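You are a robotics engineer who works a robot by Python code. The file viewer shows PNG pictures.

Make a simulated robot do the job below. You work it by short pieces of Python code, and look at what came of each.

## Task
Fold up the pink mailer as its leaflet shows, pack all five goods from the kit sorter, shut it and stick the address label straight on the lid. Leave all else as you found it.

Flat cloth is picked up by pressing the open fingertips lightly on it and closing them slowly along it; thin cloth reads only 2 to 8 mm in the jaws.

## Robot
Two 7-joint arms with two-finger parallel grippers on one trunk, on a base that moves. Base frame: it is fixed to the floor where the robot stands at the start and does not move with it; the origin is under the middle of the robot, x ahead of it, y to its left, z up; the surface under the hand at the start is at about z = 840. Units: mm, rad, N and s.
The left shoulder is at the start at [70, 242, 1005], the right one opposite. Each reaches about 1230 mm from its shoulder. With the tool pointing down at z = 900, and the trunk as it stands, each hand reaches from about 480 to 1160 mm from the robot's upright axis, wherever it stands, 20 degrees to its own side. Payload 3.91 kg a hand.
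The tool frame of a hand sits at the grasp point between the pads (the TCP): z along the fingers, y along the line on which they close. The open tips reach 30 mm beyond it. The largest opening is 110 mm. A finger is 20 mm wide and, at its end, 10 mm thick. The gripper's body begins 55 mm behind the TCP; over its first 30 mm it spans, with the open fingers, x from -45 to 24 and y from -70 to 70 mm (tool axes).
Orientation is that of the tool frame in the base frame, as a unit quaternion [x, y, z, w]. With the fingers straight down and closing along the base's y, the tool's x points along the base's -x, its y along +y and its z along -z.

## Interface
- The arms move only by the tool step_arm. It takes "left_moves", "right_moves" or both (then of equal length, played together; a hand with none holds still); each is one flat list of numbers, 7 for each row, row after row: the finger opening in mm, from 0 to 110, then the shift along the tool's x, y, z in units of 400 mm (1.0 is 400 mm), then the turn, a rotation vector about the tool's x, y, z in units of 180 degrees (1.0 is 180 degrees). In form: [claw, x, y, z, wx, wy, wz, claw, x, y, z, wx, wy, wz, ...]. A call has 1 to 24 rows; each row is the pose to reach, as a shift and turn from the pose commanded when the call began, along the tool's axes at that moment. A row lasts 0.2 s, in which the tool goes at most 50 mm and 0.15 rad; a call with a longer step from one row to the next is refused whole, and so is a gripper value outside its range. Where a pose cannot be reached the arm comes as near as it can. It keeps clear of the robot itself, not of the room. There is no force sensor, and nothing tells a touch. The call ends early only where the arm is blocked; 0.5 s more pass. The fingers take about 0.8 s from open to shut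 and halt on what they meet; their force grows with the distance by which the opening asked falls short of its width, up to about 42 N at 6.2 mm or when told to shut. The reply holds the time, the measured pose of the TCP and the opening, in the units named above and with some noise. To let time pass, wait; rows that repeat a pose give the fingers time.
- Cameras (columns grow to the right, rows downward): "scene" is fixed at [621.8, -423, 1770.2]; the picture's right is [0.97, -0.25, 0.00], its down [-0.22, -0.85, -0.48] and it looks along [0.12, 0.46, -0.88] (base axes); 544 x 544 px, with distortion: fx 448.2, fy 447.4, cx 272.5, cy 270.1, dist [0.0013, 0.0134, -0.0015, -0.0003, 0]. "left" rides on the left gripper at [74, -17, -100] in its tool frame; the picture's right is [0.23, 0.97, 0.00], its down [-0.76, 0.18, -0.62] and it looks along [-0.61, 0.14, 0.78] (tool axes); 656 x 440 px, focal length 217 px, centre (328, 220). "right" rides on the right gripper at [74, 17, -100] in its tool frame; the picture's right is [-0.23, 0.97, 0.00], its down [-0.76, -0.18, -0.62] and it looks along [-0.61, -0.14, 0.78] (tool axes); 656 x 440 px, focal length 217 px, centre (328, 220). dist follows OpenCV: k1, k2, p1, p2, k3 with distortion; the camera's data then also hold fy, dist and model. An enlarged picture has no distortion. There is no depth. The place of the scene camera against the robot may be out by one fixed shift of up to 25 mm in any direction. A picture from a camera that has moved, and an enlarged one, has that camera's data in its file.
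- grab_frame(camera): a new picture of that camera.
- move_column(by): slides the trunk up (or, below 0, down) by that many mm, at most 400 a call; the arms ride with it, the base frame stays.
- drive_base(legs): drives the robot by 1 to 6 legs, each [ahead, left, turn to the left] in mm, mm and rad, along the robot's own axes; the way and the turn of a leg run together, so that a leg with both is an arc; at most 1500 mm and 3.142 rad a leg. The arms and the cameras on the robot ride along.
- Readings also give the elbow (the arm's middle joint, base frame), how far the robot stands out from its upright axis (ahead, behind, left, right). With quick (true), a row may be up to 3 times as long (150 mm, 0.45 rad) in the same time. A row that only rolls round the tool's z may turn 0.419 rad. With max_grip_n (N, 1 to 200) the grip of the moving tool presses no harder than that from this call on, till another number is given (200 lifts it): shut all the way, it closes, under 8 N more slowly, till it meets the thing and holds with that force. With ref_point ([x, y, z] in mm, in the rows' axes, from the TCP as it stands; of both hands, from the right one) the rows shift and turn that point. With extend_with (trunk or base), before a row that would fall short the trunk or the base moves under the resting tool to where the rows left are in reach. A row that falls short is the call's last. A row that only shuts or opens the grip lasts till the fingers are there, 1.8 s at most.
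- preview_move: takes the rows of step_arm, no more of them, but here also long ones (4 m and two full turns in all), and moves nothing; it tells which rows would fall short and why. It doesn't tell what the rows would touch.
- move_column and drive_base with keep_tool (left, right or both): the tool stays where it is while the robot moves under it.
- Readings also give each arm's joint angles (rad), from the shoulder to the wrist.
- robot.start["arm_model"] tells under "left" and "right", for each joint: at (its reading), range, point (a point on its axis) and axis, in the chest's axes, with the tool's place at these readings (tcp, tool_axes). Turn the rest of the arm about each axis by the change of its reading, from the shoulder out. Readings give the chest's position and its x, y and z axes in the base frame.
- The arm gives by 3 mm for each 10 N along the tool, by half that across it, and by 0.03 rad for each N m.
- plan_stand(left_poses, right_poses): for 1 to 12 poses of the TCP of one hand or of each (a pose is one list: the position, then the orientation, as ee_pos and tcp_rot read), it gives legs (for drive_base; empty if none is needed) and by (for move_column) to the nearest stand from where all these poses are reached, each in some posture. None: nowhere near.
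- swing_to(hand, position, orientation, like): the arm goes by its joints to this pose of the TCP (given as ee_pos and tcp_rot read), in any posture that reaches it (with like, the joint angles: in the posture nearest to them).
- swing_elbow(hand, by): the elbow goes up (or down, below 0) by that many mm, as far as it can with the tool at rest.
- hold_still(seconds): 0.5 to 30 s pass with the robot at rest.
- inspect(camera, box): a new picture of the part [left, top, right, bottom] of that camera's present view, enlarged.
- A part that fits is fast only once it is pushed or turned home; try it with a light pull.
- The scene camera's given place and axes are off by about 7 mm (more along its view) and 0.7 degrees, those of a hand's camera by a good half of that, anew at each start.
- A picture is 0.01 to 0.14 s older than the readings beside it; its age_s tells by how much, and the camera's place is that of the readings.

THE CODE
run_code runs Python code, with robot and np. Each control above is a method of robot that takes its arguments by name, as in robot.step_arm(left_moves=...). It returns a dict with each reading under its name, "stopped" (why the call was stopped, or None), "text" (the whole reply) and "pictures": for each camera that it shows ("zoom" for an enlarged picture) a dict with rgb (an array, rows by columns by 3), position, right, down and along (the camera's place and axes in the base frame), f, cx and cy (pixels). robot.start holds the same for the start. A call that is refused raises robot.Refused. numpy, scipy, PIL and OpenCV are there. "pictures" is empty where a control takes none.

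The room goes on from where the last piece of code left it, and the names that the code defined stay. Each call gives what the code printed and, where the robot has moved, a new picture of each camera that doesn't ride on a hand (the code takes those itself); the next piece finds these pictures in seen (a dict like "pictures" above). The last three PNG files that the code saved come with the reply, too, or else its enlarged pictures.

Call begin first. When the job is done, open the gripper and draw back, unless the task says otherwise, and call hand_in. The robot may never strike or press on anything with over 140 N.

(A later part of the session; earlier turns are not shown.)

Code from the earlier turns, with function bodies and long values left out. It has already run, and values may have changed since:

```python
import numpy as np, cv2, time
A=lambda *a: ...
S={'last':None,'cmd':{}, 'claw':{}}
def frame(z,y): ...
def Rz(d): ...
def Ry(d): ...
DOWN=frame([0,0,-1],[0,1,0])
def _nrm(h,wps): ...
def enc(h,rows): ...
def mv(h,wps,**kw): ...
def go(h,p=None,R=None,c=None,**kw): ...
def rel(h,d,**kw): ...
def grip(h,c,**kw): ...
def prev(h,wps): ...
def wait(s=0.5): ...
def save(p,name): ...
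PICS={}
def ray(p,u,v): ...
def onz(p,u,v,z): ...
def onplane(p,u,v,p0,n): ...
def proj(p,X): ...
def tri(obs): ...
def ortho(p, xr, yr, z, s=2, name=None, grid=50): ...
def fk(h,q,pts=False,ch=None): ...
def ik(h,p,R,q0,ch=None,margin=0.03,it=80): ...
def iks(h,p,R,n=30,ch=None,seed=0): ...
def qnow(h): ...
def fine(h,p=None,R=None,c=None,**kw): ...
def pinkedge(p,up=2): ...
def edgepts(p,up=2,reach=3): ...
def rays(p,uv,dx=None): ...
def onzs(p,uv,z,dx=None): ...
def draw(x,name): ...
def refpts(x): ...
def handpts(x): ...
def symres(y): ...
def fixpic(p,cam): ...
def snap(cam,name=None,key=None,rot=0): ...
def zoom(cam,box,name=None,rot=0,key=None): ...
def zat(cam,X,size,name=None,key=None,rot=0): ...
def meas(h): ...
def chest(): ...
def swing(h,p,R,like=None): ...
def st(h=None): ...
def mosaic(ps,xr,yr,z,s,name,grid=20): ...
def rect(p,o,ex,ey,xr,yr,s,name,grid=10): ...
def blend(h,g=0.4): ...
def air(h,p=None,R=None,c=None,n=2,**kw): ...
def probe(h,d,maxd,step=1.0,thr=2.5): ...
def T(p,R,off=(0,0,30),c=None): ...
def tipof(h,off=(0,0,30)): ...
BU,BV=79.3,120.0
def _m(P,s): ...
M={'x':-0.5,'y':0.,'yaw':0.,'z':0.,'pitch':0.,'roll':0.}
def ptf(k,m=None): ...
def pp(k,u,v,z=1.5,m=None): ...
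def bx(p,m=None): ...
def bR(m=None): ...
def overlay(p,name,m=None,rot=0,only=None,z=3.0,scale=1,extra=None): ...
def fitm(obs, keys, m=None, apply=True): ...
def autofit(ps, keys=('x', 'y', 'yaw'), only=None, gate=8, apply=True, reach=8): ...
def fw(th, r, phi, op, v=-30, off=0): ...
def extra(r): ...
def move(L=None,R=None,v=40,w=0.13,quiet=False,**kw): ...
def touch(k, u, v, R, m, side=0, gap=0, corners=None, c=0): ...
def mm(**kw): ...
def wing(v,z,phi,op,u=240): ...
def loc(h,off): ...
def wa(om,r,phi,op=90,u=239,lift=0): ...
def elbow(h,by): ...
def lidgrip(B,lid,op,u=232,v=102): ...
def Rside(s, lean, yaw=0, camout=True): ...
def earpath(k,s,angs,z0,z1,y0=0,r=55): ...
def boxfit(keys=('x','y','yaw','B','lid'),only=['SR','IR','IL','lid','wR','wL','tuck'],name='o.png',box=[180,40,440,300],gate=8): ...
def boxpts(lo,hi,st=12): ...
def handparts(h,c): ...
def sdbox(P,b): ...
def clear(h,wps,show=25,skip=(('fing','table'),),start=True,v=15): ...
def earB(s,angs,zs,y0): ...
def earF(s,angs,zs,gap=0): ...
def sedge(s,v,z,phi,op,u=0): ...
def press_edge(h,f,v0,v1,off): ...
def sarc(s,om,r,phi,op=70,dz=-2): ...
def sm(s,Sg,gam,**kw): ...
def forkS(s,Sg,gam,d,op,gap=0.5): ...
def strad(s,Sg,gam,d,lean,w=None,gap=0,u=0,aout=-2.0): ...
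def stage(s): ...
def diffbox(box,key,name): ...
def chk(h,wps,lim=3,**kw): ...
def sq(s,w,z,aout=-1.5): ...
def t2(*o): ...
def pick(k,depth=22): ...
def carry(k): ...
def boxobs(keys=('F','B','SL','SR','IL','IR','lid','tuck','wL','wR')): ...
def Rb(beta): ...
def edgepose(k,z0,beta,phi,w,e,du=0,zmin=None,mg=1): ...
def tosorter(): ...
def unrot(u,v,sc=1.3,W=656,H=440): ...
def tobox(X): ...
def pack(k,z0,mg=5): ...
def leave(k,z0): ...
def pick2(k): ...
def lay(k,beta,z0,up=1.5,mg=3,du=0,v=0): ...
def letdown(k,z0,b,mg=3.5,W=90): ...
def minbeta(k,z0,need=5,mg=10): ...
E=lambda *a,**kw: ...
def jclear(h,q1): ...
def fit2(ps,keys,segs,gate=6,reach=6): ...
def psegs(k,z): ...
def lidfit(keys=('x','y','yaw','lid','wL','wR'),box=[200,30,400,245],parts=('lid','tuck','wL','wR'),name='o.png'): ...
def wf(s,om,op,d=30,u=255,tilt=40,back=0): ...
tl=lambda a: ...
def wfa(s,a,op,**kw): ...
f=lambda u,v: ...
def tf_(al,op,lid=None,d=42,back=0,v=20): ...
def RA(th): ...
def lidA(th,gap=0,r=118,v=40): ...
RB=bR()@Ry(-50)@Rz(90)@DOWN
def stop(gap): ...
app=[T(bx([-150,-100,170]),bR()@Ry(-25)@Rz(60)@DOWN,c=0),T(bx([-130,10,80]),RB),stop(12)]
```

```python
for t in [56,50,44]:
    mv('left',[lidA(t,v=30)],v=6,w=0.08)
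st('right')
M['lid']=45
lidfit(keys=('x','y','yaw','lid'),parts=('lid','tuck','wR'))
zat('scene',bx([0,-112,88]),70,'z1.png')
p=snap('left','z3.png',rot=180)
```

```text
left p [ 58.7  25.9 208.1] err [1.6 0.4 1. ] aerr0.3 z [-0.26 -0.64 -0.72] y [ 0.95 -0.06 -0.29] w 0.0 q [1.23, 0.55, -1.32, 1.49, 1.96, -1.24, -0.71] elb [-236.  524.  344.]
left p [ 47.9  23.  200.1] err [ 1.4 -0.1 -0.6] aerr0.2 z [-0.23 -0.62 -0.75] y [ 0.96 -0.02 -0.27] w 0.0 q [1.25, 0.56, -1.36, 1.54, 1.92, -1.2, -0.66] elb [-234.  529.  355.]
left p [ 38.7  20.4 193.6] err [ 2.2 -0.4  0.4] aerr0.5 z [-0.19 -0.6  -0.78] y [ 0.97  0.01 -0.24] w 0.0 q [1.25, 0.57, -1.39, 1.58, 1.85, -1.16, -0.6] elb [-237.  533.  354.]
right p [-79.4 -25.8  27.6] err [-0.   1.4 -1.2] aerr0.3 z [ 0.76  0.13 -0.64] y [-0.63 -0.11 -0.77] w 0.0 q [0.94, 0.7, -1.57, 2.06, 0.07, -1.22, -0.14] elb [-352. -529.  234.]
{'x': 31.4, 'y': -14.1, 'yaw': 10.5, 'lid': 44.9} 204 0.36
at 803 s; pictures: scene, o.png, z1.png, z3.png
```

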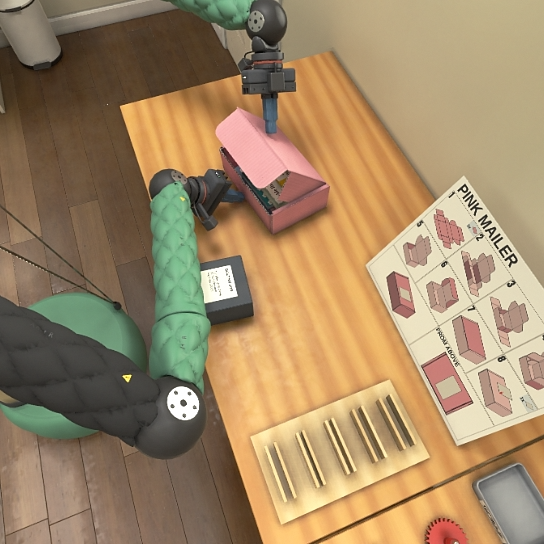

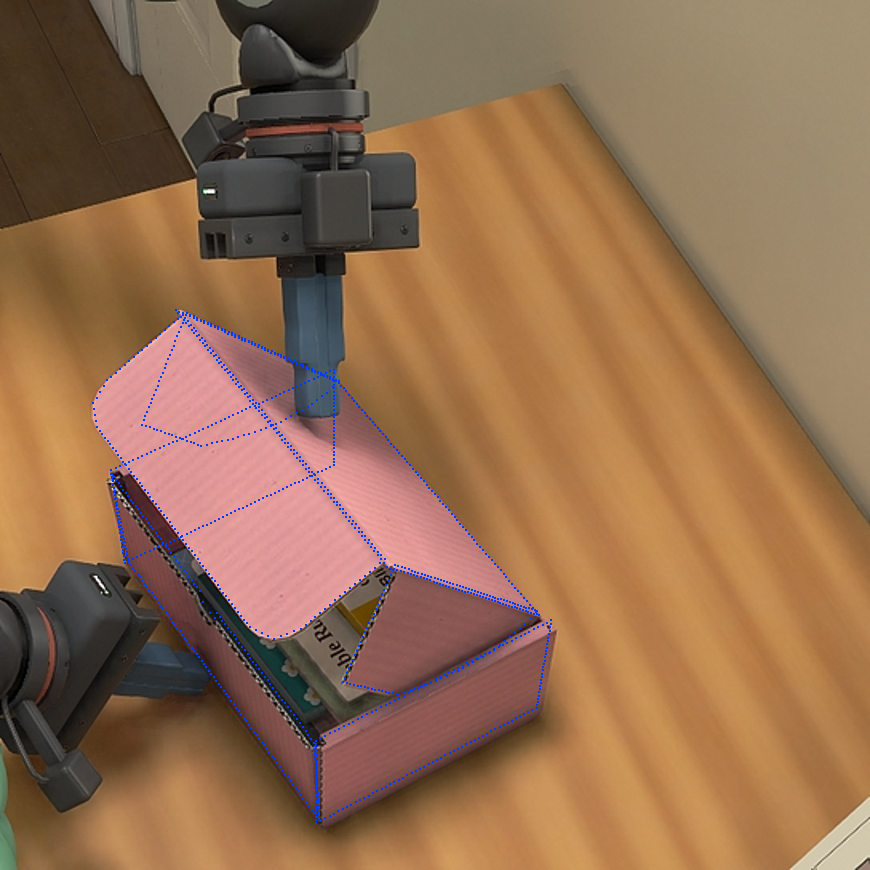

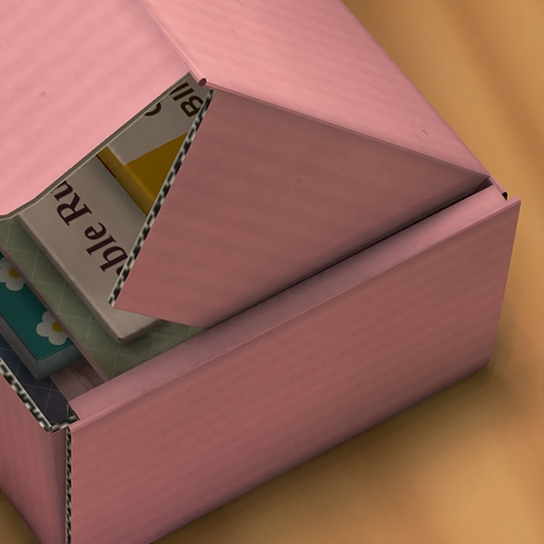

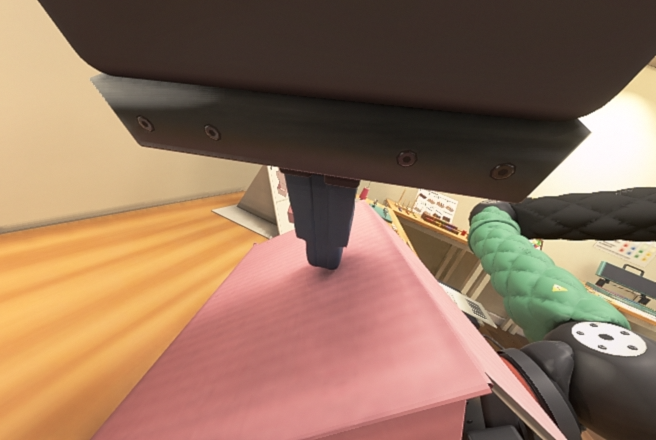

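```python
pa=PICS['a']; f=lambda u,v:((u+.5)/1.6-.5,(v+.5)/1.6-.5)
fitm([(pa,*f(323,826),'base',-80.5,-121.5,0),(pa,*f(545,714),'base',80.3,-121.5,0),(pa,*f(557,630),'SR',80.3,-205,0),(pa,*f(179,312),'lid',316,110,0),(pa,*f(386,563),'lid',316,-110,0),(pa,*f(112,478),'F',-161.3,118,1.5),(pa,*f(316,744),'F',-161.3,-118,1.5),(pa,*f(540,616),'lid',162,-110,0)],['x','y','yaw','lid','F','B'])
boxobs()
RB2=bR()@Ry(-65)@Rz(90)@DOWN
def tuckB(th,al,d=45,gap=0,v=0): return touch('tuck',316+d,v,RB2,mm(lid=90-th+(90-M['B']),tuck=al),gap=gap)
th0=180-M['B']-M['lid']; print(th0)
app=[T(bx([-135,10,30]),RB),T(bx([-150,0,110]),RB2)]
chk('right',app,lim=-2)
mv('right',app,v=20)
p=snap('right'); overlay(p,'z3.png',rot=180,scale=1.3,only=['F','lid','tuck'])
p=zat('right',bx([0,110,90]),110,'z2.png',rot=180)
```

```text
{'x': 33.5, 'y': -15.9, 'yaw': 10.2, 'lid': 41.7, 'F': 87.4, 'B': 93.2} [-0.5  2.  -1.2  0.3  1.1 -3.2 -1.  -2.   1.4  2.4  0.6 -1.6 -0.7  1.   0.2  0.4]
45.115458832434754
clear {('fing', 'm_F'): (13, 0)} of 10
right p [-140.5  -45.9  122.3] err [ 0.3  1.5 -0.4] aerr0.4 z [ 0.89  0.17 -0.42] y [-0.42 -0.08 -0.91] w 0.0 q [0.92, 0.8, -1.56, 2.3, -0.21, -1.32, -0.08] elb [-384. -572.  253.]
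at 805 s; pictures: scene, z3.png, z2.png
```

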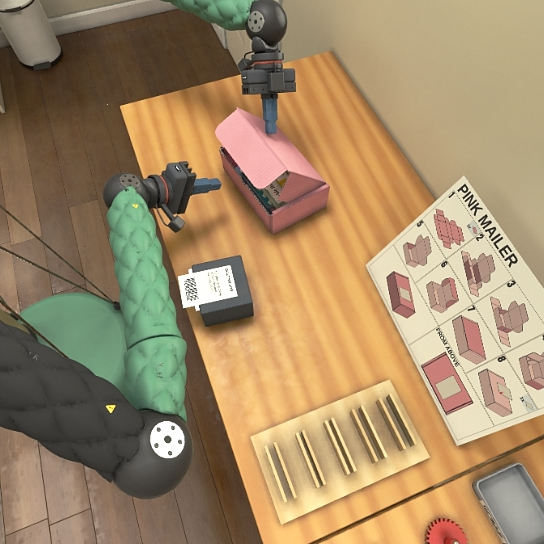

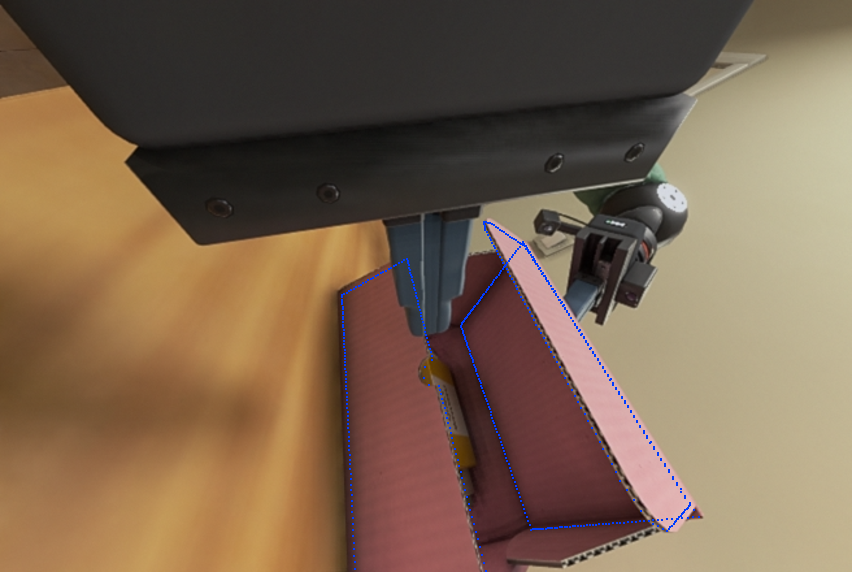

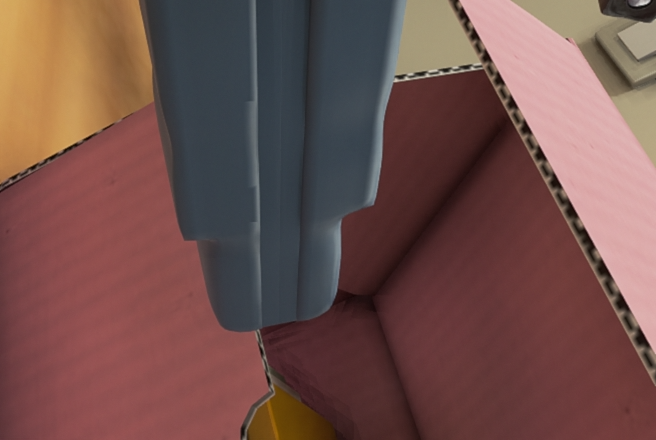

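```python
mv('right',[T(bx([-150,0,140]),RB2)],v=20)
p=zat('right',bx([0,110,90]),110,'z2.png',rot=180)
M['B']=90; M['lid']=45; M['x']=31.5
mv('right',[T(bx([-130,0,185]),RB2),tuckB(45,69,gap=10)],v=15); blend('right',0.5)
mv('right',[tuckB(45,a) for a in [72,80,88,96,104]],v=6)
M['tuck']=104
p=snap('right'); overlay(p,'z3.png',rot=180,scale=1.3,only=['F','lid','tuck'],z=0)
p=zoom('scene',[200,90,350,240],key='a'); overlay(p,'o.png',scale=1.5,only=['F','lid','tuck','SR'],z=0)
```

```text
right p [-140.2  -47.5  151.4] err [ 0.6 -0.1 -1.3] aerr0.2 z [ 0.89  0.16 -0.42] y [-0.42 -0.08 -0.91] w 0.0 q [0.95, 0.8, -1.54, 2.34, -0.16, -1.35, -0.1] elb [-381. -576.  260.]
right p [-64.9 -32.5 206. ] err [ 0.2  0.9 -0.7] aerr0.2 z [ 0.89  0.16 -0.42] y [-0.42 -0.08 -0.91] w 0.0 q [1.05, 0.76, -1.46, 2.24, 0.01, -1.31, -0.17] elb [-341. -555.  290.]
right p [-45.4 -30.2 175.1] err [-0.1 -0.4  0.3] aerr0.2 z [ 0.89  0.16 -0.42] y [-0.42 -0.08 -0.91] w 0.0 q [1.03, 0.74, -1.48, 2.17, -0.03, -1.26, -0.15] elb [-340. -547.  279.]
at 810 s; pictures: scene, z2.png, z3.png, o.png
```

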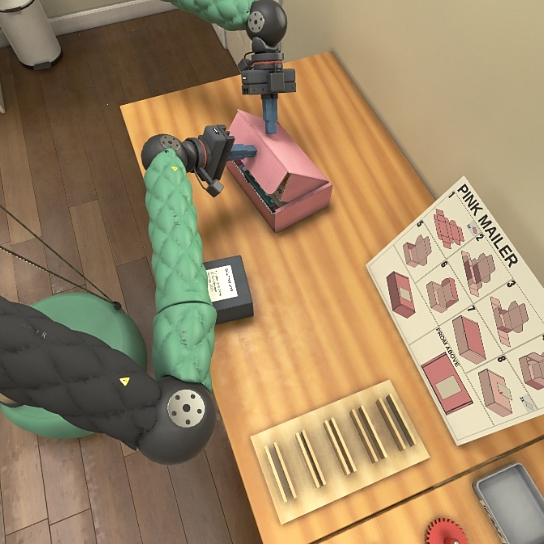

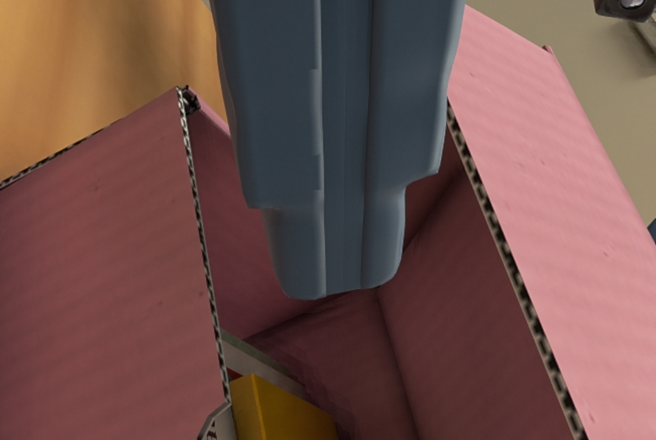

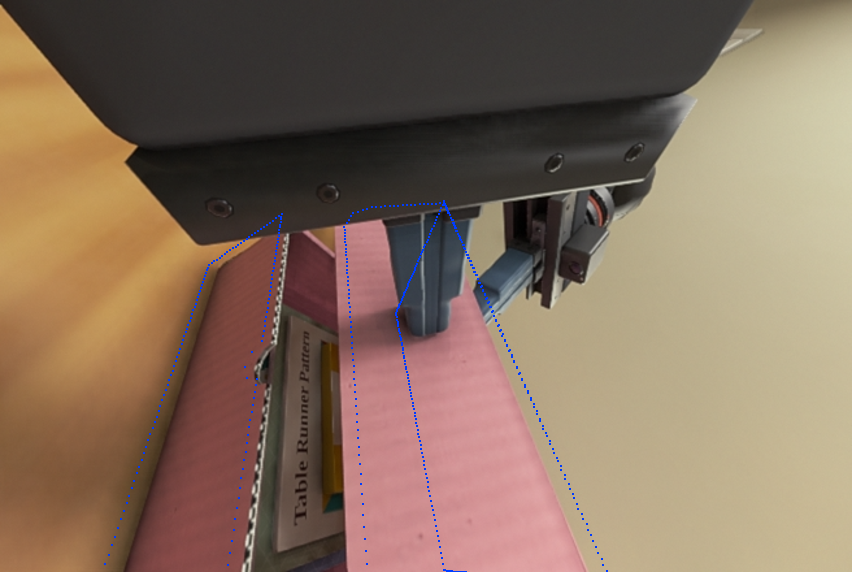

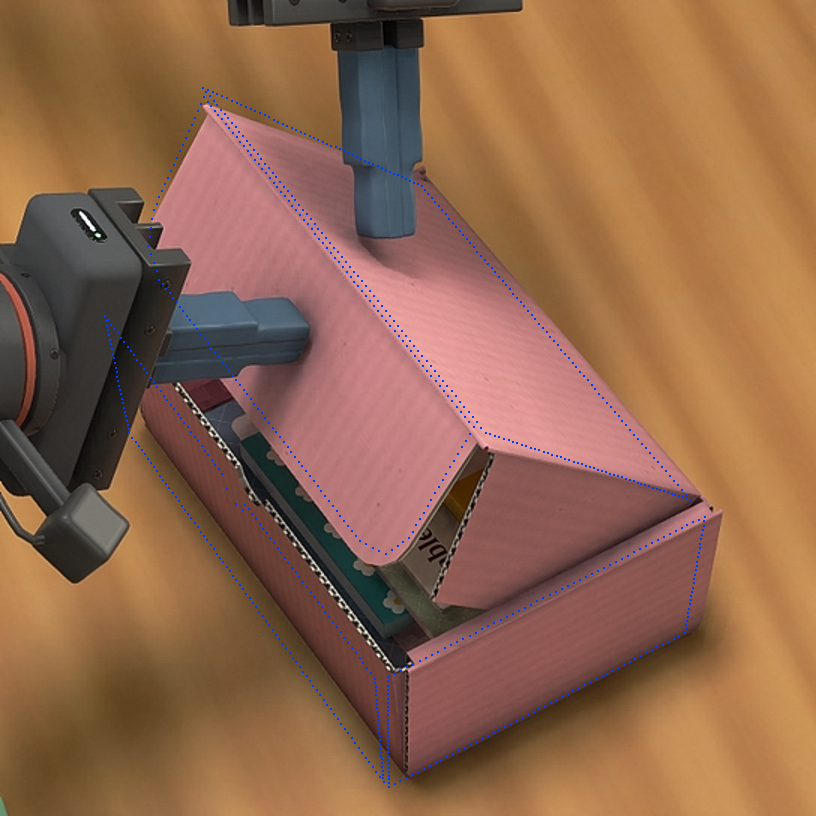

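```python
pa=PICS['a']; f=lambda u,v:((u+.5)/1.5-.5,(v+.5)/1.5-.5)
fitm([(pa,*f(408,777),'base',-80.5,-121.5,0),(pa,*f(701,627),'base',80.3,-121.5,0),(pa,*f(722,513),'SR',80.3,-205,0),(pa,*f(205,104),'lid',316,110,0),(pa,*f(486,449),'lid',316,-110,0),(pa,*f(397,668),'F',-161.3,-118,1.5),(pa,*f(700,499),'lid',162,-110,0),(pa,*f(386,566),'tuck',386,-99,0)],['x','y','yaw','lid','F','B','tuck'])
overlay(pa,'o.png',scale=1.5,only=['F','lid','tuck','SR'],z=0)
print('tuck tip',tobox(pp('tuck',392.5,0,0)),'wall top',tobox(pp('F',-161.3,30,3)))
def lidA(th,gap=0,r=118,v=30): return touch('lid',161.6+r,v,RA(th),mm(lid=180-M['B']-th),gap=gap)
th=180-M['B']-M['lid']; print(th,lidA(th)[0],S['cmd']['left'][0],tuckB(th,M['tuck'])[0],S['cmd']['right'][0])
```

```text
{'x': 41.1, 'y': -15.4, 'yaw': 9.9, 'lid': 45.9, 'F': 87.5, 'B': 92.6, 'tuck': 101.3} [-1.4  2.9  0.9  1.5  1.5 -2.7 -0.1 -1.4 -1.7 -0.7  0.2  0.4  0.7 -1.3  0.   0.9]
tuck tip [-79.9   0.  120.7] wall top [-81.4  30.   83.5]
41.498465321749364 [ 40.76848705  21.3200256  189.74973892] [ 36.50792817  20.77034443 193.22489015] [-45.64321899 -30.1484762  167.04694349] [-45.23485495 -29.80631153 174.83190773]
at 810 s; pictures: o.png
```

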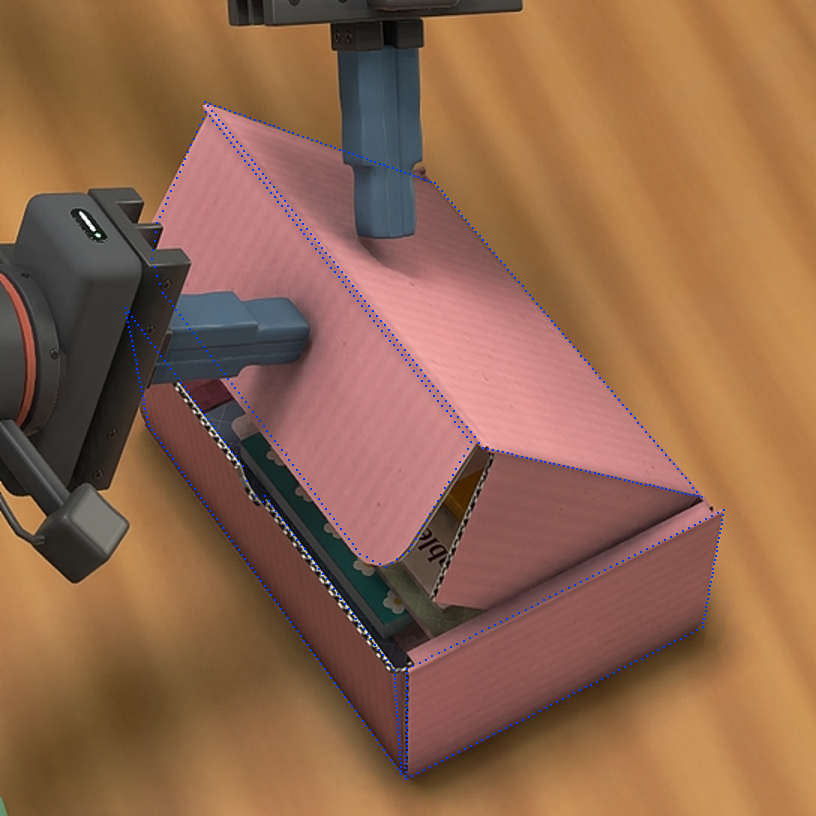

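```python
def tuckB(th,al,d=40,gap=0,v=0): return touch('tuck',316+d,v,RB2,mm(lid=180-M['B']-th,tuck=al),gap=gap)
seq=[(40,103,38),(37,107,38),(33,111,38)]
move(L=[lidA(t) for t,a,d in seq],R=[tuckB(t,a,d) for t,a,d in seq],v=5,w=0.08)
M.update(lid=180-M['B']-33,tuck=111)
p=snap('right'); overlay(p,'z3.png',rot=180,scale=1.3,only=['F','lid','tuck'],z=0)
p=zoom('scene',[200,90,350,240],key='a'); overlay(p,'o.png',scale=1.5,only=['F','lid','tuck','SR'],z=0)
```

```text
left p [ 29.7  18.2 175.4] err [ 0.9 -0.3 -1.7] aerr0.4 z [-0.13 -0.55 -0.83] y [ 0.98  0.06 -0.19] w 0.0 q [1.27, 0.58, -1.43, 1.62, 1.75, -1.14, -0.52] elb [-238.  535.  359.]
right p [-52.3 -31.3 133.9] err [-0.4 -0.1 -0.7] aerr0.2 z [ 0.89  0.16 -0.42] y [-0.42 -0.08 -0.91] w 0.0 q [0.99, 0.74, -1.5, 2.15, -0.1, -1.23, -0.12] elb [-350. -548.  264.]
at 812 s; pictures: scene, z3.png, o.png
```

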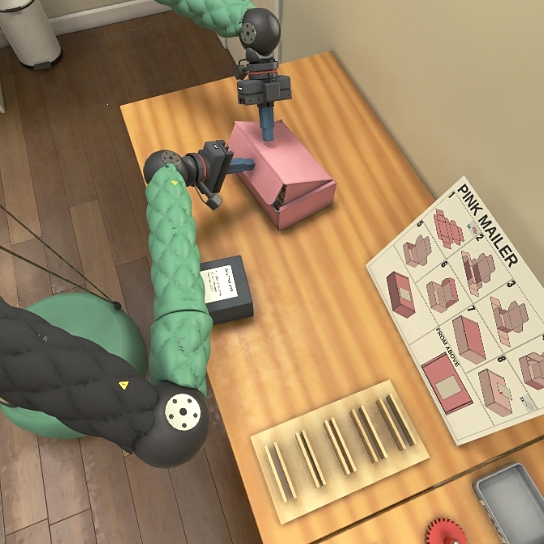

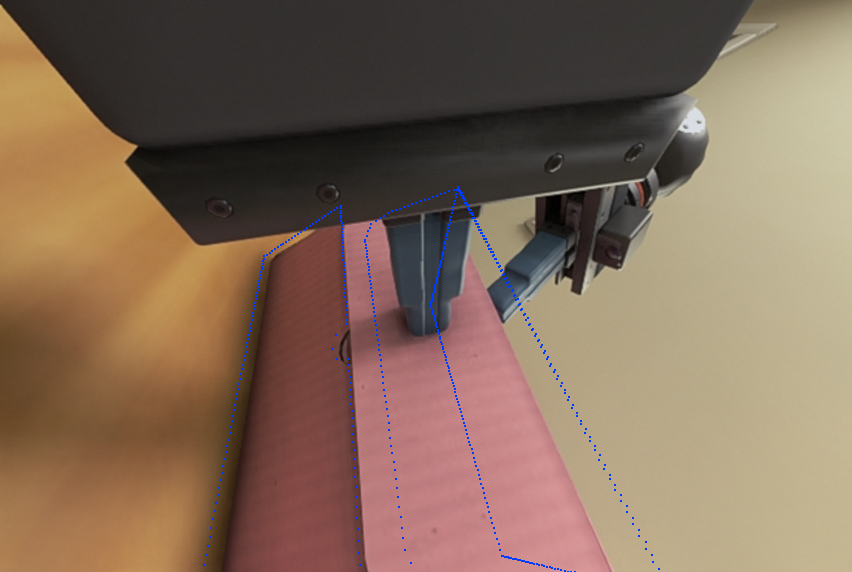

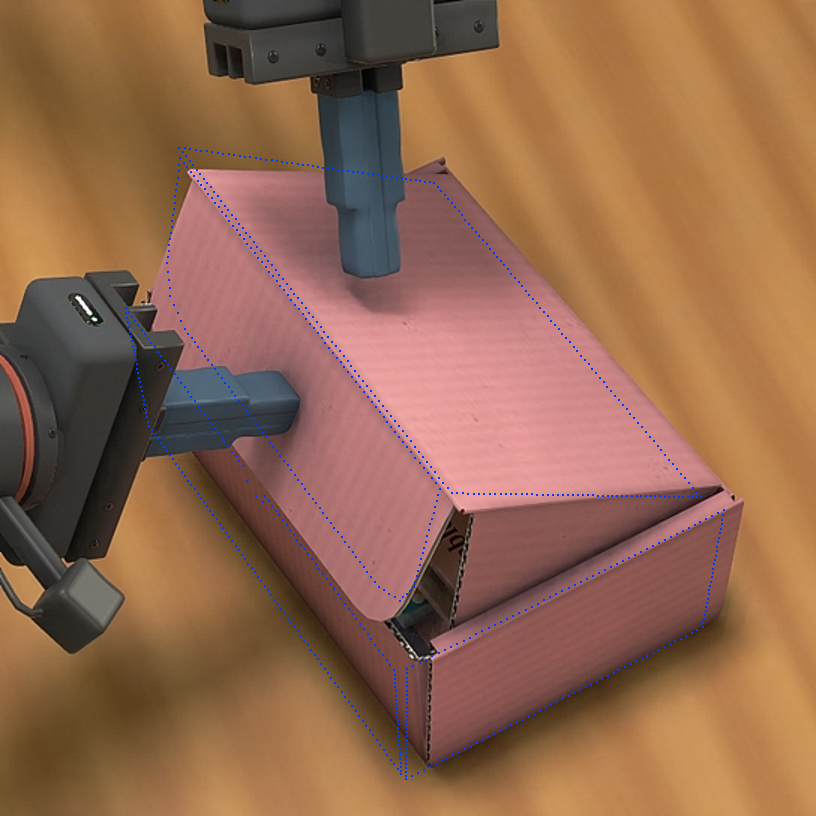

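```python
pa=PICS['a']; f=lambda u,v:((u+.5)/1.5-.5,(v+.5)/1.5-.5)
fitm([(pa,*f(430,767),'base',-80.5,-121.5,0),(pa,*f(722,617),'base',80.3,-121.5,0),(pa,*f(743,503),'SR',80.3,-205,0),(pa,*f(189,172),'lid',316,110,0),(pa,*f(464,512),'lid',316,-110,0),(pa,*f(422,658),'F',-161.3,-118,1.5),(pa,*f(722,488),'lid',162,-110,0),(pa,*f(384,620),'tuck',386,-99,0),(pa,*f(445,159),'SL',80.3,205,0)],['x','y','yaw','lid','F','B','tuck'])
print('tuck tip',tobox(pp('tuck',392.5,0,0)),'wall top',tobox(pp('F',-161.3,30,3)),'th',180-M['B']-M['lid'])
boxobs()
RS=bR()@frame([-0.3,-0.35,-0.89],[1,0,0])
def bstop(gap): return touch('B',BU+22,10,RS,mm(B=90),gap=gap)
app=[(S['cmd']['left'][0]+A(10,10,25),None),T(bx([115,20,150]),RS),bstop(15)]
chk('left',app,lim=-3,start=True)
mv('left',app,v=20); blend('left',0.6)
mv('left',[bstop(1)],v=4)
p=snap('left'); overlay(p,'z2.png',rot=180,scale=1.3,only=['B','lid','SL'],z=0)
p=zoom('scene',[210,90,360,240],key='a'); overlay(p,'o.png',scale=1.5,only=['F','lid','tuck','SR'],z=0)
zat('right',bx([-80,-50,84]),120,'z3.png',rot=180)
```

```text
{'x': 51.1, 'y': -14.3, 'yaw': 10.3, 'lid': 60.5, 'F': 88.0, 'B': 91.9, 'tuck': 94.5} [-1.2  3.8 -0.1  1.7  1.4 -2.8 -0.4 -1.9 -1.3 -0.6  0.3  0.6  0.7 -1.2  0.4  2.1  0.3 -2.6]
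tuck tip [-91.6  -0.   85.4] wall top [-80.7  30.   83.5] th 27.576433502478984
clear {('fing', 'm_B'): (15, 19), ('fing', 'm_lid'): (19, 0), ('body', 'm_B'): (18, 19), ('body', 'm_lid'): (15, 19)} of 20
left p [161.4  25.9  45.8] err [ 1.4  0.8 -1.1] aerr0.2 z [-0.23 -0.4  -0.89] y [ 0.96  0.06 -0.28] w 0.0 q [1.25, 0.3, -1.5, 1.01, 1.8, -1.3, -0.83] elb [-197.  400.  328.]
left p [146.3  21.3  46.3] err [ 0.  -1.3 -0.6] aerr0.2 z [-0.23 -0.4  -0.89] y [ 0.96  0.07 -0.28] w 0.0 q [1.24, 0.33, -1.5, 1.07, 1.79, -1.29, -0.79] elb [-194.  414.  327.]
at 818 s; pictures: scene, z2.png, o.png, z3.png
```

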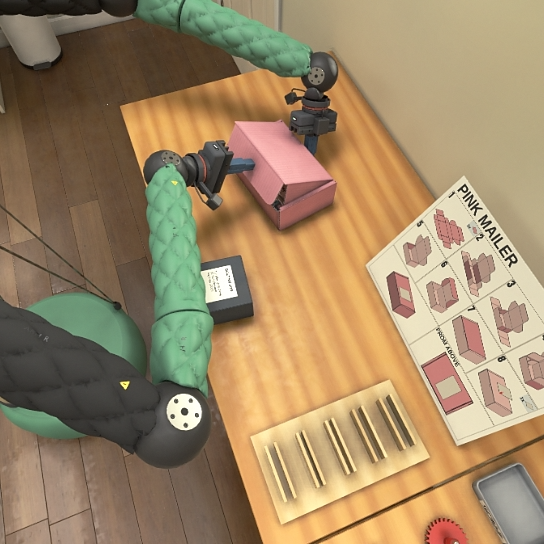

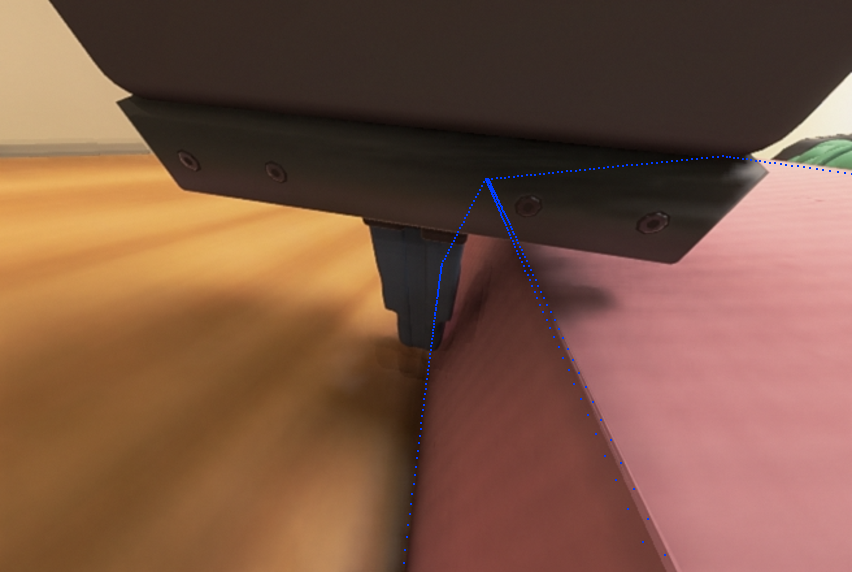

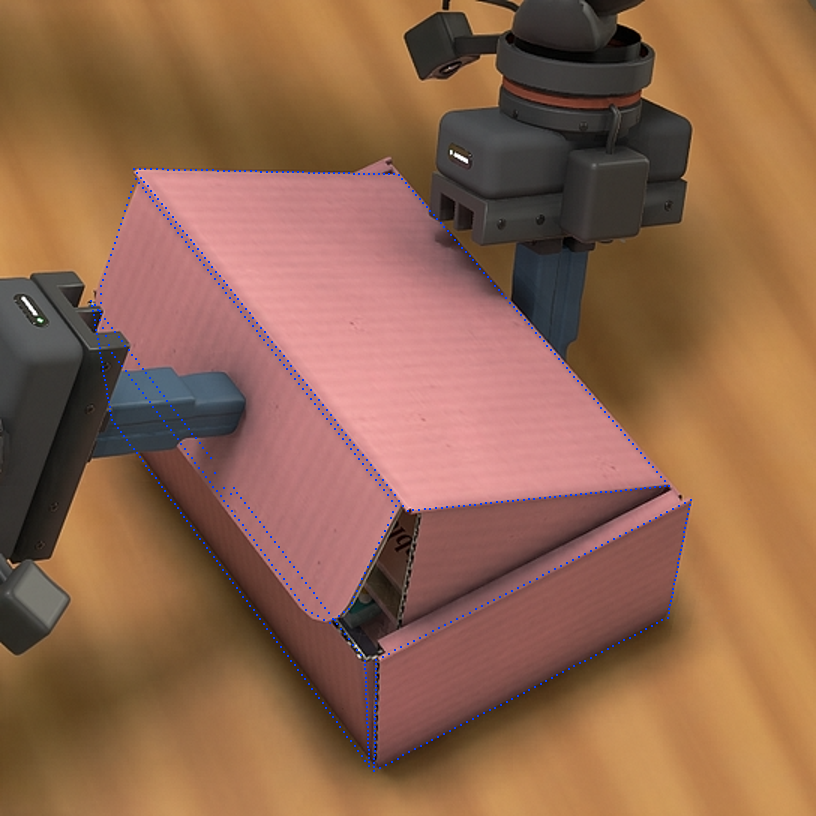

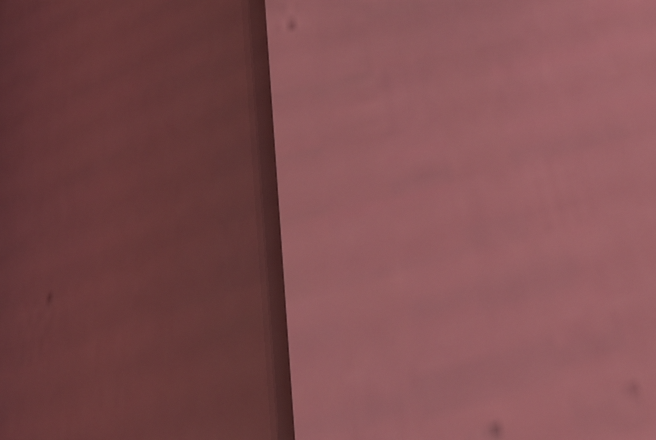

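```python
th=180-M['B']-M['lid']
ds=np.arange(20,60,0.5); e=[np.linalg.norm(tuckB(th,M['tuck'],d)[0]-meas('right')[0]) for d in ds]; dc=ds[np.argmin(e)]; print(dc,min(e))
vv=tobox(tipof('right'))[1]
mv('right',[tuckB(t,a,dc,v=vv) for t,a in [(31,94),(35,95),(35,100),(34.5,106),(33,111)]],v=4)
st('left')
M.update(lid=180-M['B']-33,tuck=111)
p=snap('right'); overlay(p,'z3.png',rot=180,scale=1.3,only=['F','lid','tuck'],z=0)
p=zoom('scene',[210,90,360,240],key='a'); overlay(p,'o.png',scale=1.5,only=['F','lid','tuck','SR'],z=0)
```

```text
32.5 3.32187173542465
right p [-41.8 -27.1 140.2] err [-1.9  1.1  0.2] aerr0.2 z [ 0.89  0.16 -0.42] y [-0.42 -0.08 -0.91] w 0.0 q [1.0, 0.73, -1.5, 2.13, -0.08, -1.23, -0.12] elb [-343. -543.  267.]
left p [147.3  21.9  47.4] err [ 1.  -0.7  0.5] aerr0.2 z [-0.23 -0.4  -0.89] y [ 0.96  0.07 -0.28] w 0.0 q [1.24, 0.33, -1.5, 1.07, 1.79, -1.29, -0.8] elb [-194.  414.  327.]
at 821 s; pictures: scene, z3.png, o.png
```

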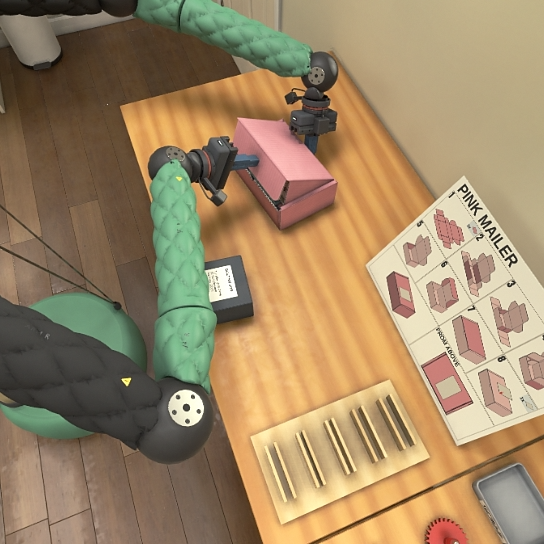

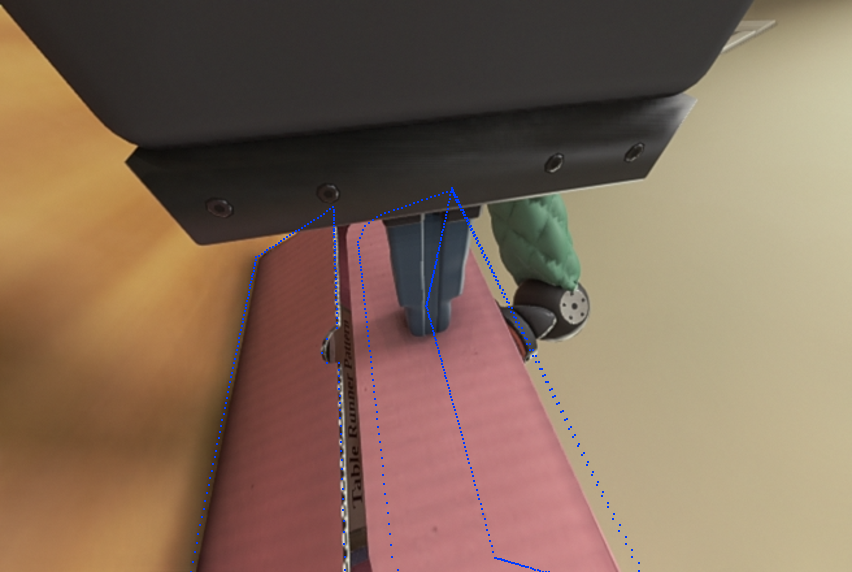

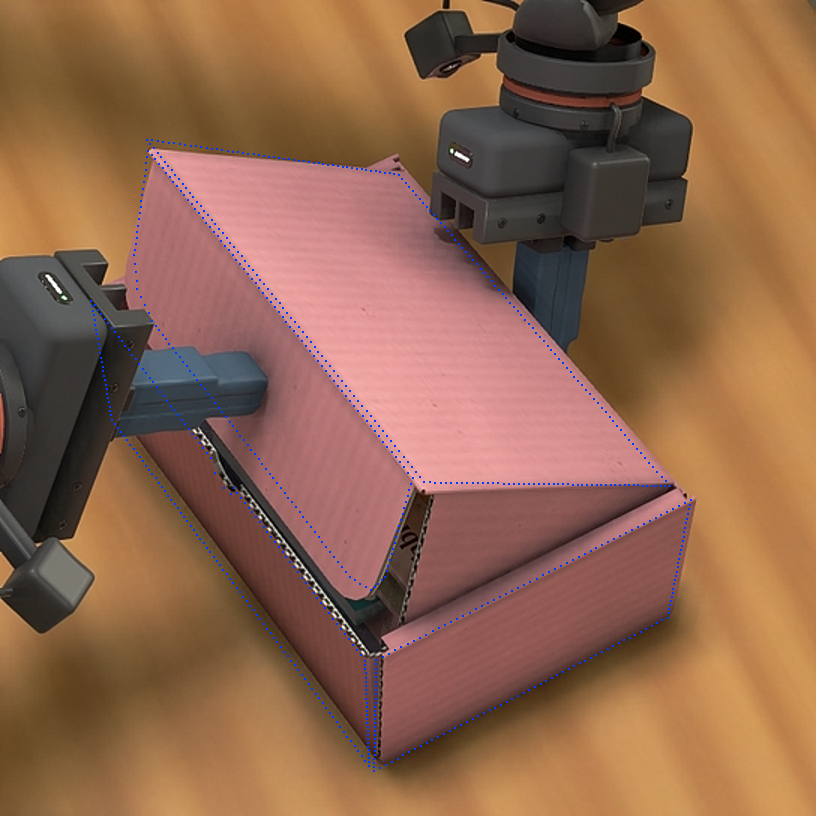

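```python
mv('right',[tuckB(t,a,dc,v=vv) for t,a in [(32,114),(29,114),(26,113),(23.5,111)]],v=4)
st('left')
M.update(lid=180-M['B']-23,tuck=105)
p=snap('right'); overlay(p,'z3.png',rot=180,scale=1.3,only=['F'],z=0)
p=zoom('scene',[210,90,360,240],'o.png',key='a')
```

```text
right p [-47.7 -29.8 117.9] err [-1.1 -0.4  1.6] aerr0.1 z [ 0.89  0.16 -0.42] y [-0.41 -0.07 -0.91] w 0.0 q [0.97, 0.72, -1.52, 2.12, -0.13, -1.22, -0.1] elb [-347. -544.  254.]
left p [147.4  21.8  47.4] err [ 1.1 -0.7  0.5] aerr0.2 z [-0.23 -0.4  -0.89] y [ 0.96  0.07 -0.28] w 0.0 q [1.24, 0.33, -1.5, 1.07, 1.79, -1.29, -0.8] elb [-194.  414.  327.]
at 823 s; pictures: scene, z3.png, o.png
```

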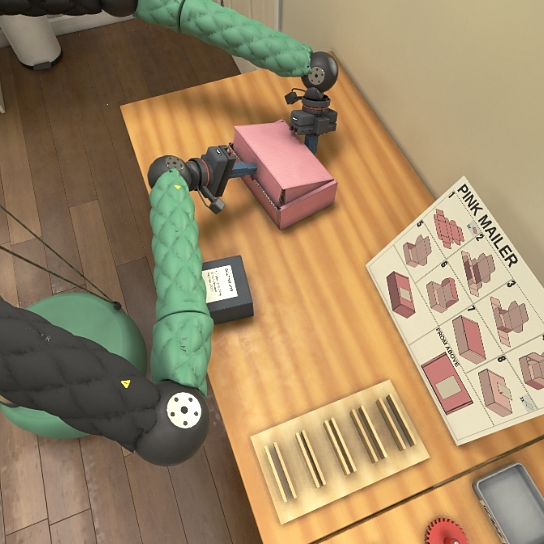

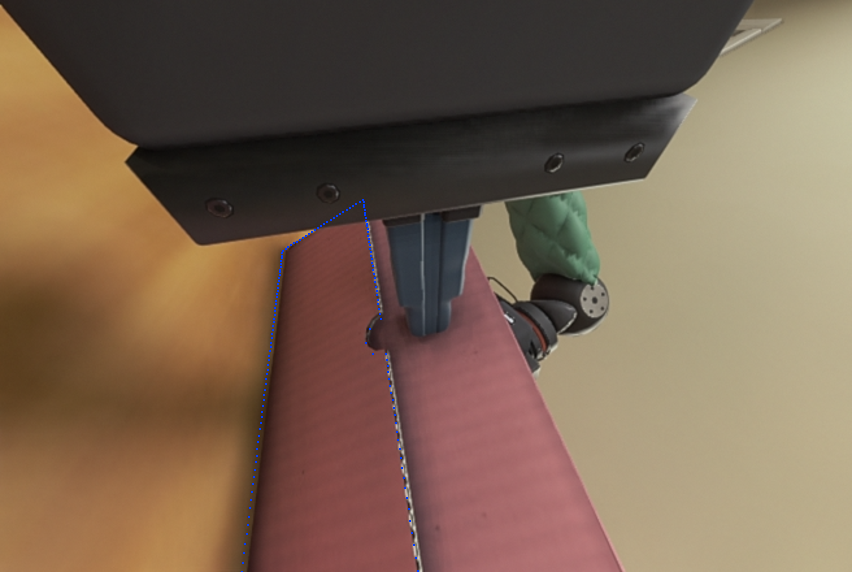

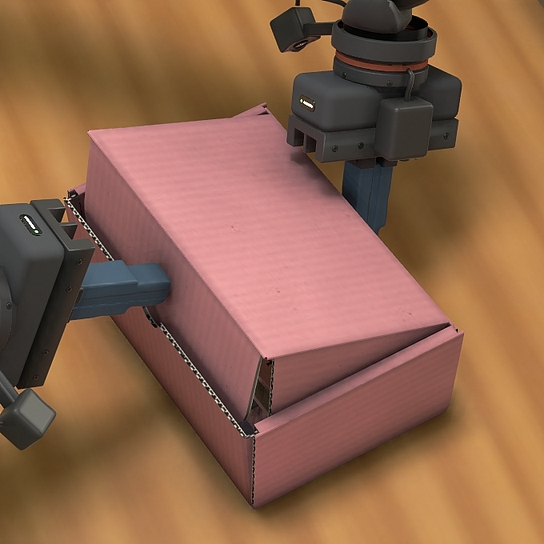

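```python
M.update(x=53,lid=180-M['B']-23.5); boxobs()
def lidA(th,gap=0,r=118,v=10): return touch('lid',161.6+r,v,RA(th),mm(lid=180-M['B']-th),gap=gap)
pA,RA0=S['cmd']['left']
mv('left',[(pA+bR()@A(6,0,3),None),(pA+bR()@A(20,0,130),None),lidA(23.5,25),lidA(23.5,1)],v=22)
p=zoom('scene',[210,90,360,240],'z1.png',key='a')
mv('right',[(S['cmd']['right'][0]+bR()@A(-14,0,3),None)],v=3)
mv('right',[T(bx([-140,0,130]),RB2)],v=15)
p=zoom('scene',[210,90,360,240],key='a'); overlay(p,'o.png',scale=1.5,only=['F','lid','SR'],z=0)
```

```text
left p [ 35.4  -3.  162.4] err [0.8 0.  0.3] aerr0.2 z [-0.07 -0.49 -0.87] y [ 0.99  0.1  -0.14] w 0.0 q [1.3, 0.53, -1.49, 1.62, 1.66, -1.11, -0.43] elb [-225.  517.  370.]
right p [-58.8 -32.4 118.9] err [ 1.6 -0.5 -0.4] aerr0.1 z [ 0.89  0.16 -0.42] y [-0.42 -0.08 -0.91] w 0.0 q [0.96, 0.74, -1.52, 2.14, -0.13, -1.23, -0.1] elb [-358. -548.  254.]
right p [-111.7  -43.7  143.4] err [-0.2  0.5  0.7] aerr0.1 z [ 0.89  0.16 -0.42] y [-0.42 -0.08 -0.91] w 0.0 q [0.95, 0.78, -1.52, 2.27, -0.15, -1.31, -0.11] elb [-370. -567.  256.]
at 830 s; pictures: scene, z1.png, o.png
```

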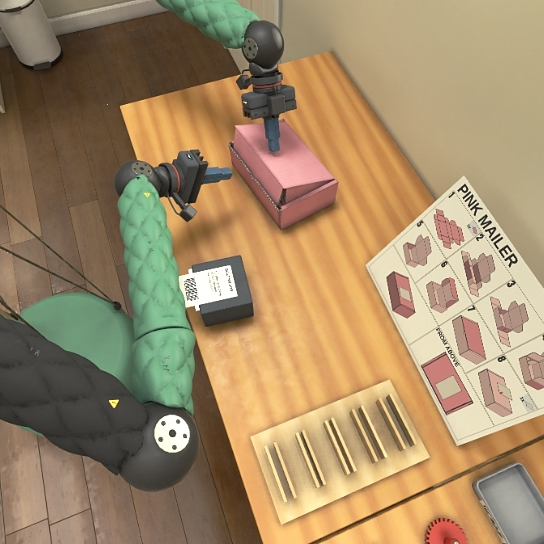

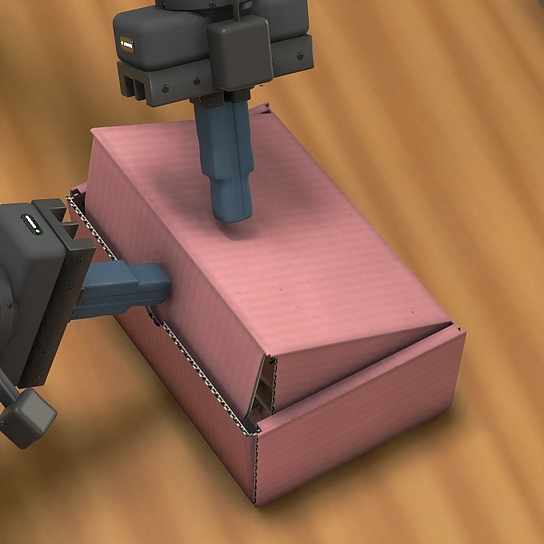

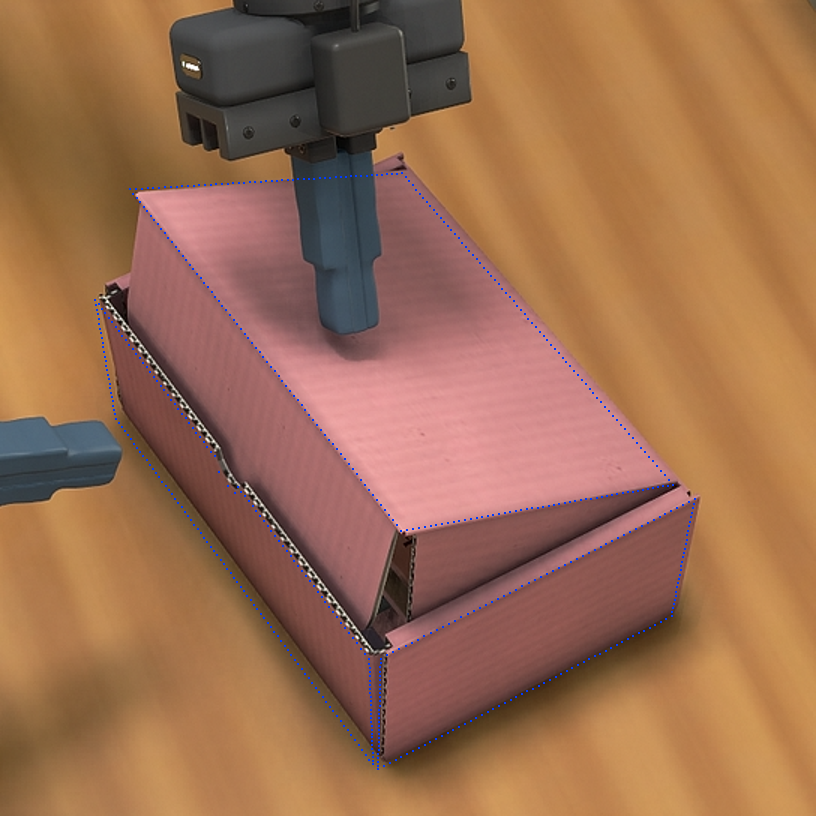

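```python
M['x']=55.5
for t in [20,16,12,8,5,2.5,0.5]:
    mv('left',[lidA(t)],v=4,w=0.06)
    if (meas('left')[0]-S['cmd']['left'][0])[2]>3.5: print('resistance'); break
print(loc('left',(0,0,30)))
p=zoom('scene',[215,100,355,240],'o.png',key='a')
snap('right','z3.png',rot=180)
```

```text
left p [ 32.5  -3.8 156.9] err [-0.8  0.4  1.9] aerr0.3 z [-0.06 -0.47 -0.88] y [ 0.99  0.11 -0.12] w 0.0 q [1.3, 0.53, -1.5, 1.62, 1.63, -1.1, -0.4] elb [-225.  517.  370.]
left p [ 30.5  -6.  148.3] err [ 0.8 -0.6  0.7] aerr0.4 z [-0.02 -0.45 -0.9 ] y [ 0.99  0.13 -0.09] w 0.0 q [1.31, 0.53, -1.52, 1.64, 1.58, -1.1, -0.36] elb [-222.  512.  370.]
left p [ 26.3  -7.  141. ] err [ 0.  -0.4  0.8] aerr0.3 z [-0.01 -0.42 -0.91] y [ 0.99  0.15 -0.08] w 0.0 q [1.31, 0.52, -1.54, 1.65, 1.54, -1.09, -0.32] elb [-221.  511.  371.]
left p [ 24.2  -7.5 134. ] err [1.6 0.4 1.4] aerr0.4 z [ 0.01 -0.39 -0.92] y [ 0.99  0.15 -0.05] w 0.0 q [1.31, 0.52, -1.56, 1.66, 1.49, -1.1, -0.29] elb [-220.  508.  369.]
left p [ 20.2  -8.5 127.6] err [1.  0.4 0.9] aerr0.1 z [ 0.03 -0.38 -0.93] y [ 0.99  0.16 -0.03] w 0.0 q [1.32, 0.52, -1.57, 1.67, 1.46, -1.1, -0.26] elb [-220.  506.  372.]
left p [ 16.3 -11.1 122.3] err [ 0.2 -1.2  0.6] aerr0.1 z [ 0.05 -0.36 -0.93] y [ 0.98  0.17 -0.02] w 0.0 q [1.32, 0.52, -1.58, 1.68, 1.43, -1.1, -0.23] elb [-220.  506.  372.]
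left p [ 13.4 -11.1 118.1] err [-0.  -0.4  0.6] aerr0.4 z [ 0.06 -0.35 -0.93] y [ 0.98  0.17 -0.  ] w 0.0 q [1.32, 0.51, -1.59, 1.69, 1.4, -1.1, -0.22] elb [-217.  505.  372.]
[-41.   -0.   90.1]
at 836 s; pictures: scene, o.png, z3.png
```

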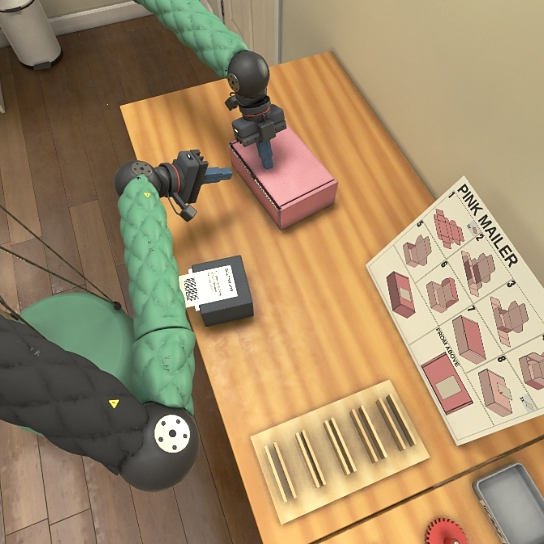

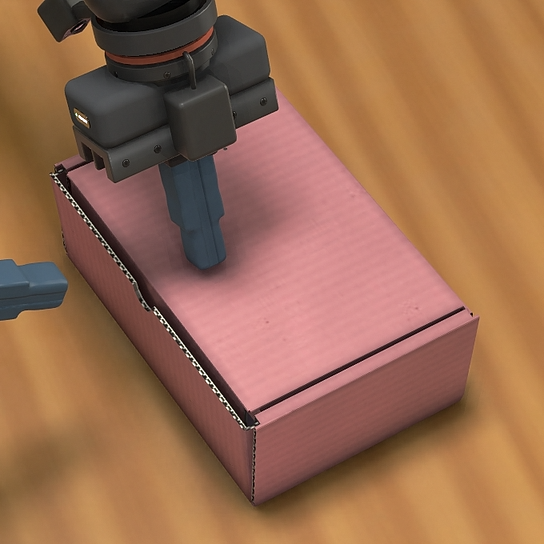

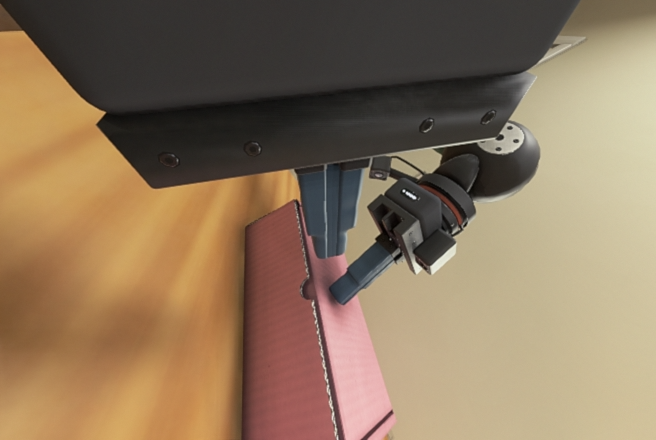

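```python
probe('left',[0,0,-1],9,1.0,2.6)
rel('left',[0,0,12],v=3); rel('left',[0,40,60],v=20)
mv('left',[T(bx([0,230,130]),Rside(1,35,0),c=110)],v=25)
wait(5)
p=zoom('scene',[215,110,345,240],'o.png',key='a')
zat('left',bx([0,60,60]),170,'z2.png',rot=180,key='b')
mv('right',[T(bx([-190,-20,95]),RB2,c=110)],v=15)
zat('right',bx([-60,0,60]),230,'z3.png',rot=180,key='c')
```

```text
[(-117.2, -0.7), (-116.9, -1.4), (-114.6, -0.1), (-114.4, -0.9), (-113.4, -0.9), (-113.3, -1.8), (-113.2, -2.7)]
left p [ 13.9 -11.4 113.2] err [ 0.4 -0.7  2.7] aerr0.3 z [ 0.06 -0.35 -0.94] y [ 0.98  0.17 -0.  ] w 0.0 q [1.32, 0.51, -1.61, 1.68, 1.41, -1.08, -0.22] elb [-217.  503.  372.]
left p [ 14.4 -10.2 122.4] err [ 0.9  0.5 -0.1] aerr0.3 z [ 0.06 -0.35 -0.94] y [ 0.98  0.17 -0.  ] w 0.0 q [1.33, 0.51, -1.6, 1.69, 1.41, -1.09, -0.21] elb [-217.  507.  377.]
left p [ 13.1  29.9 182.5] err [-0.4  0.6  0. ] aerr0.3 z [ 0.06 -0.35 -0.94] y [ 0.98  0.17 -0.  ] w 0.0 q [1.38, 0.59, -1.55, 1.76, 1.47, -1.15, -0.23] elb [-232.  544.  404.]
left p [ 10.9 230.4 155.7] err [-0.4  1.5  1.1] aerr0.2 z [ 0.1  -0.56 -0.82] y [0.98 0.18 0.  ] w 110.0 q [1.22, 0.95, -1.44, 1.81, 1.68, -0.94, -0.66] elb [-365.  690.  376.]
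right p [-154.3  -72.6  108.1] err [0.3 0.2 0.4] aerr0.3 z [ 0.89  0.16 -0.42] y [-0.41 -0.07 -0.91] w 109.9 q [0.88, 0.86, -1.57, 2.31, -0.27, -1.28, -0.05] elb [-414. -596.  251.]
at 852 s; pictures: scene, o.png, z2.png, z3.png
```

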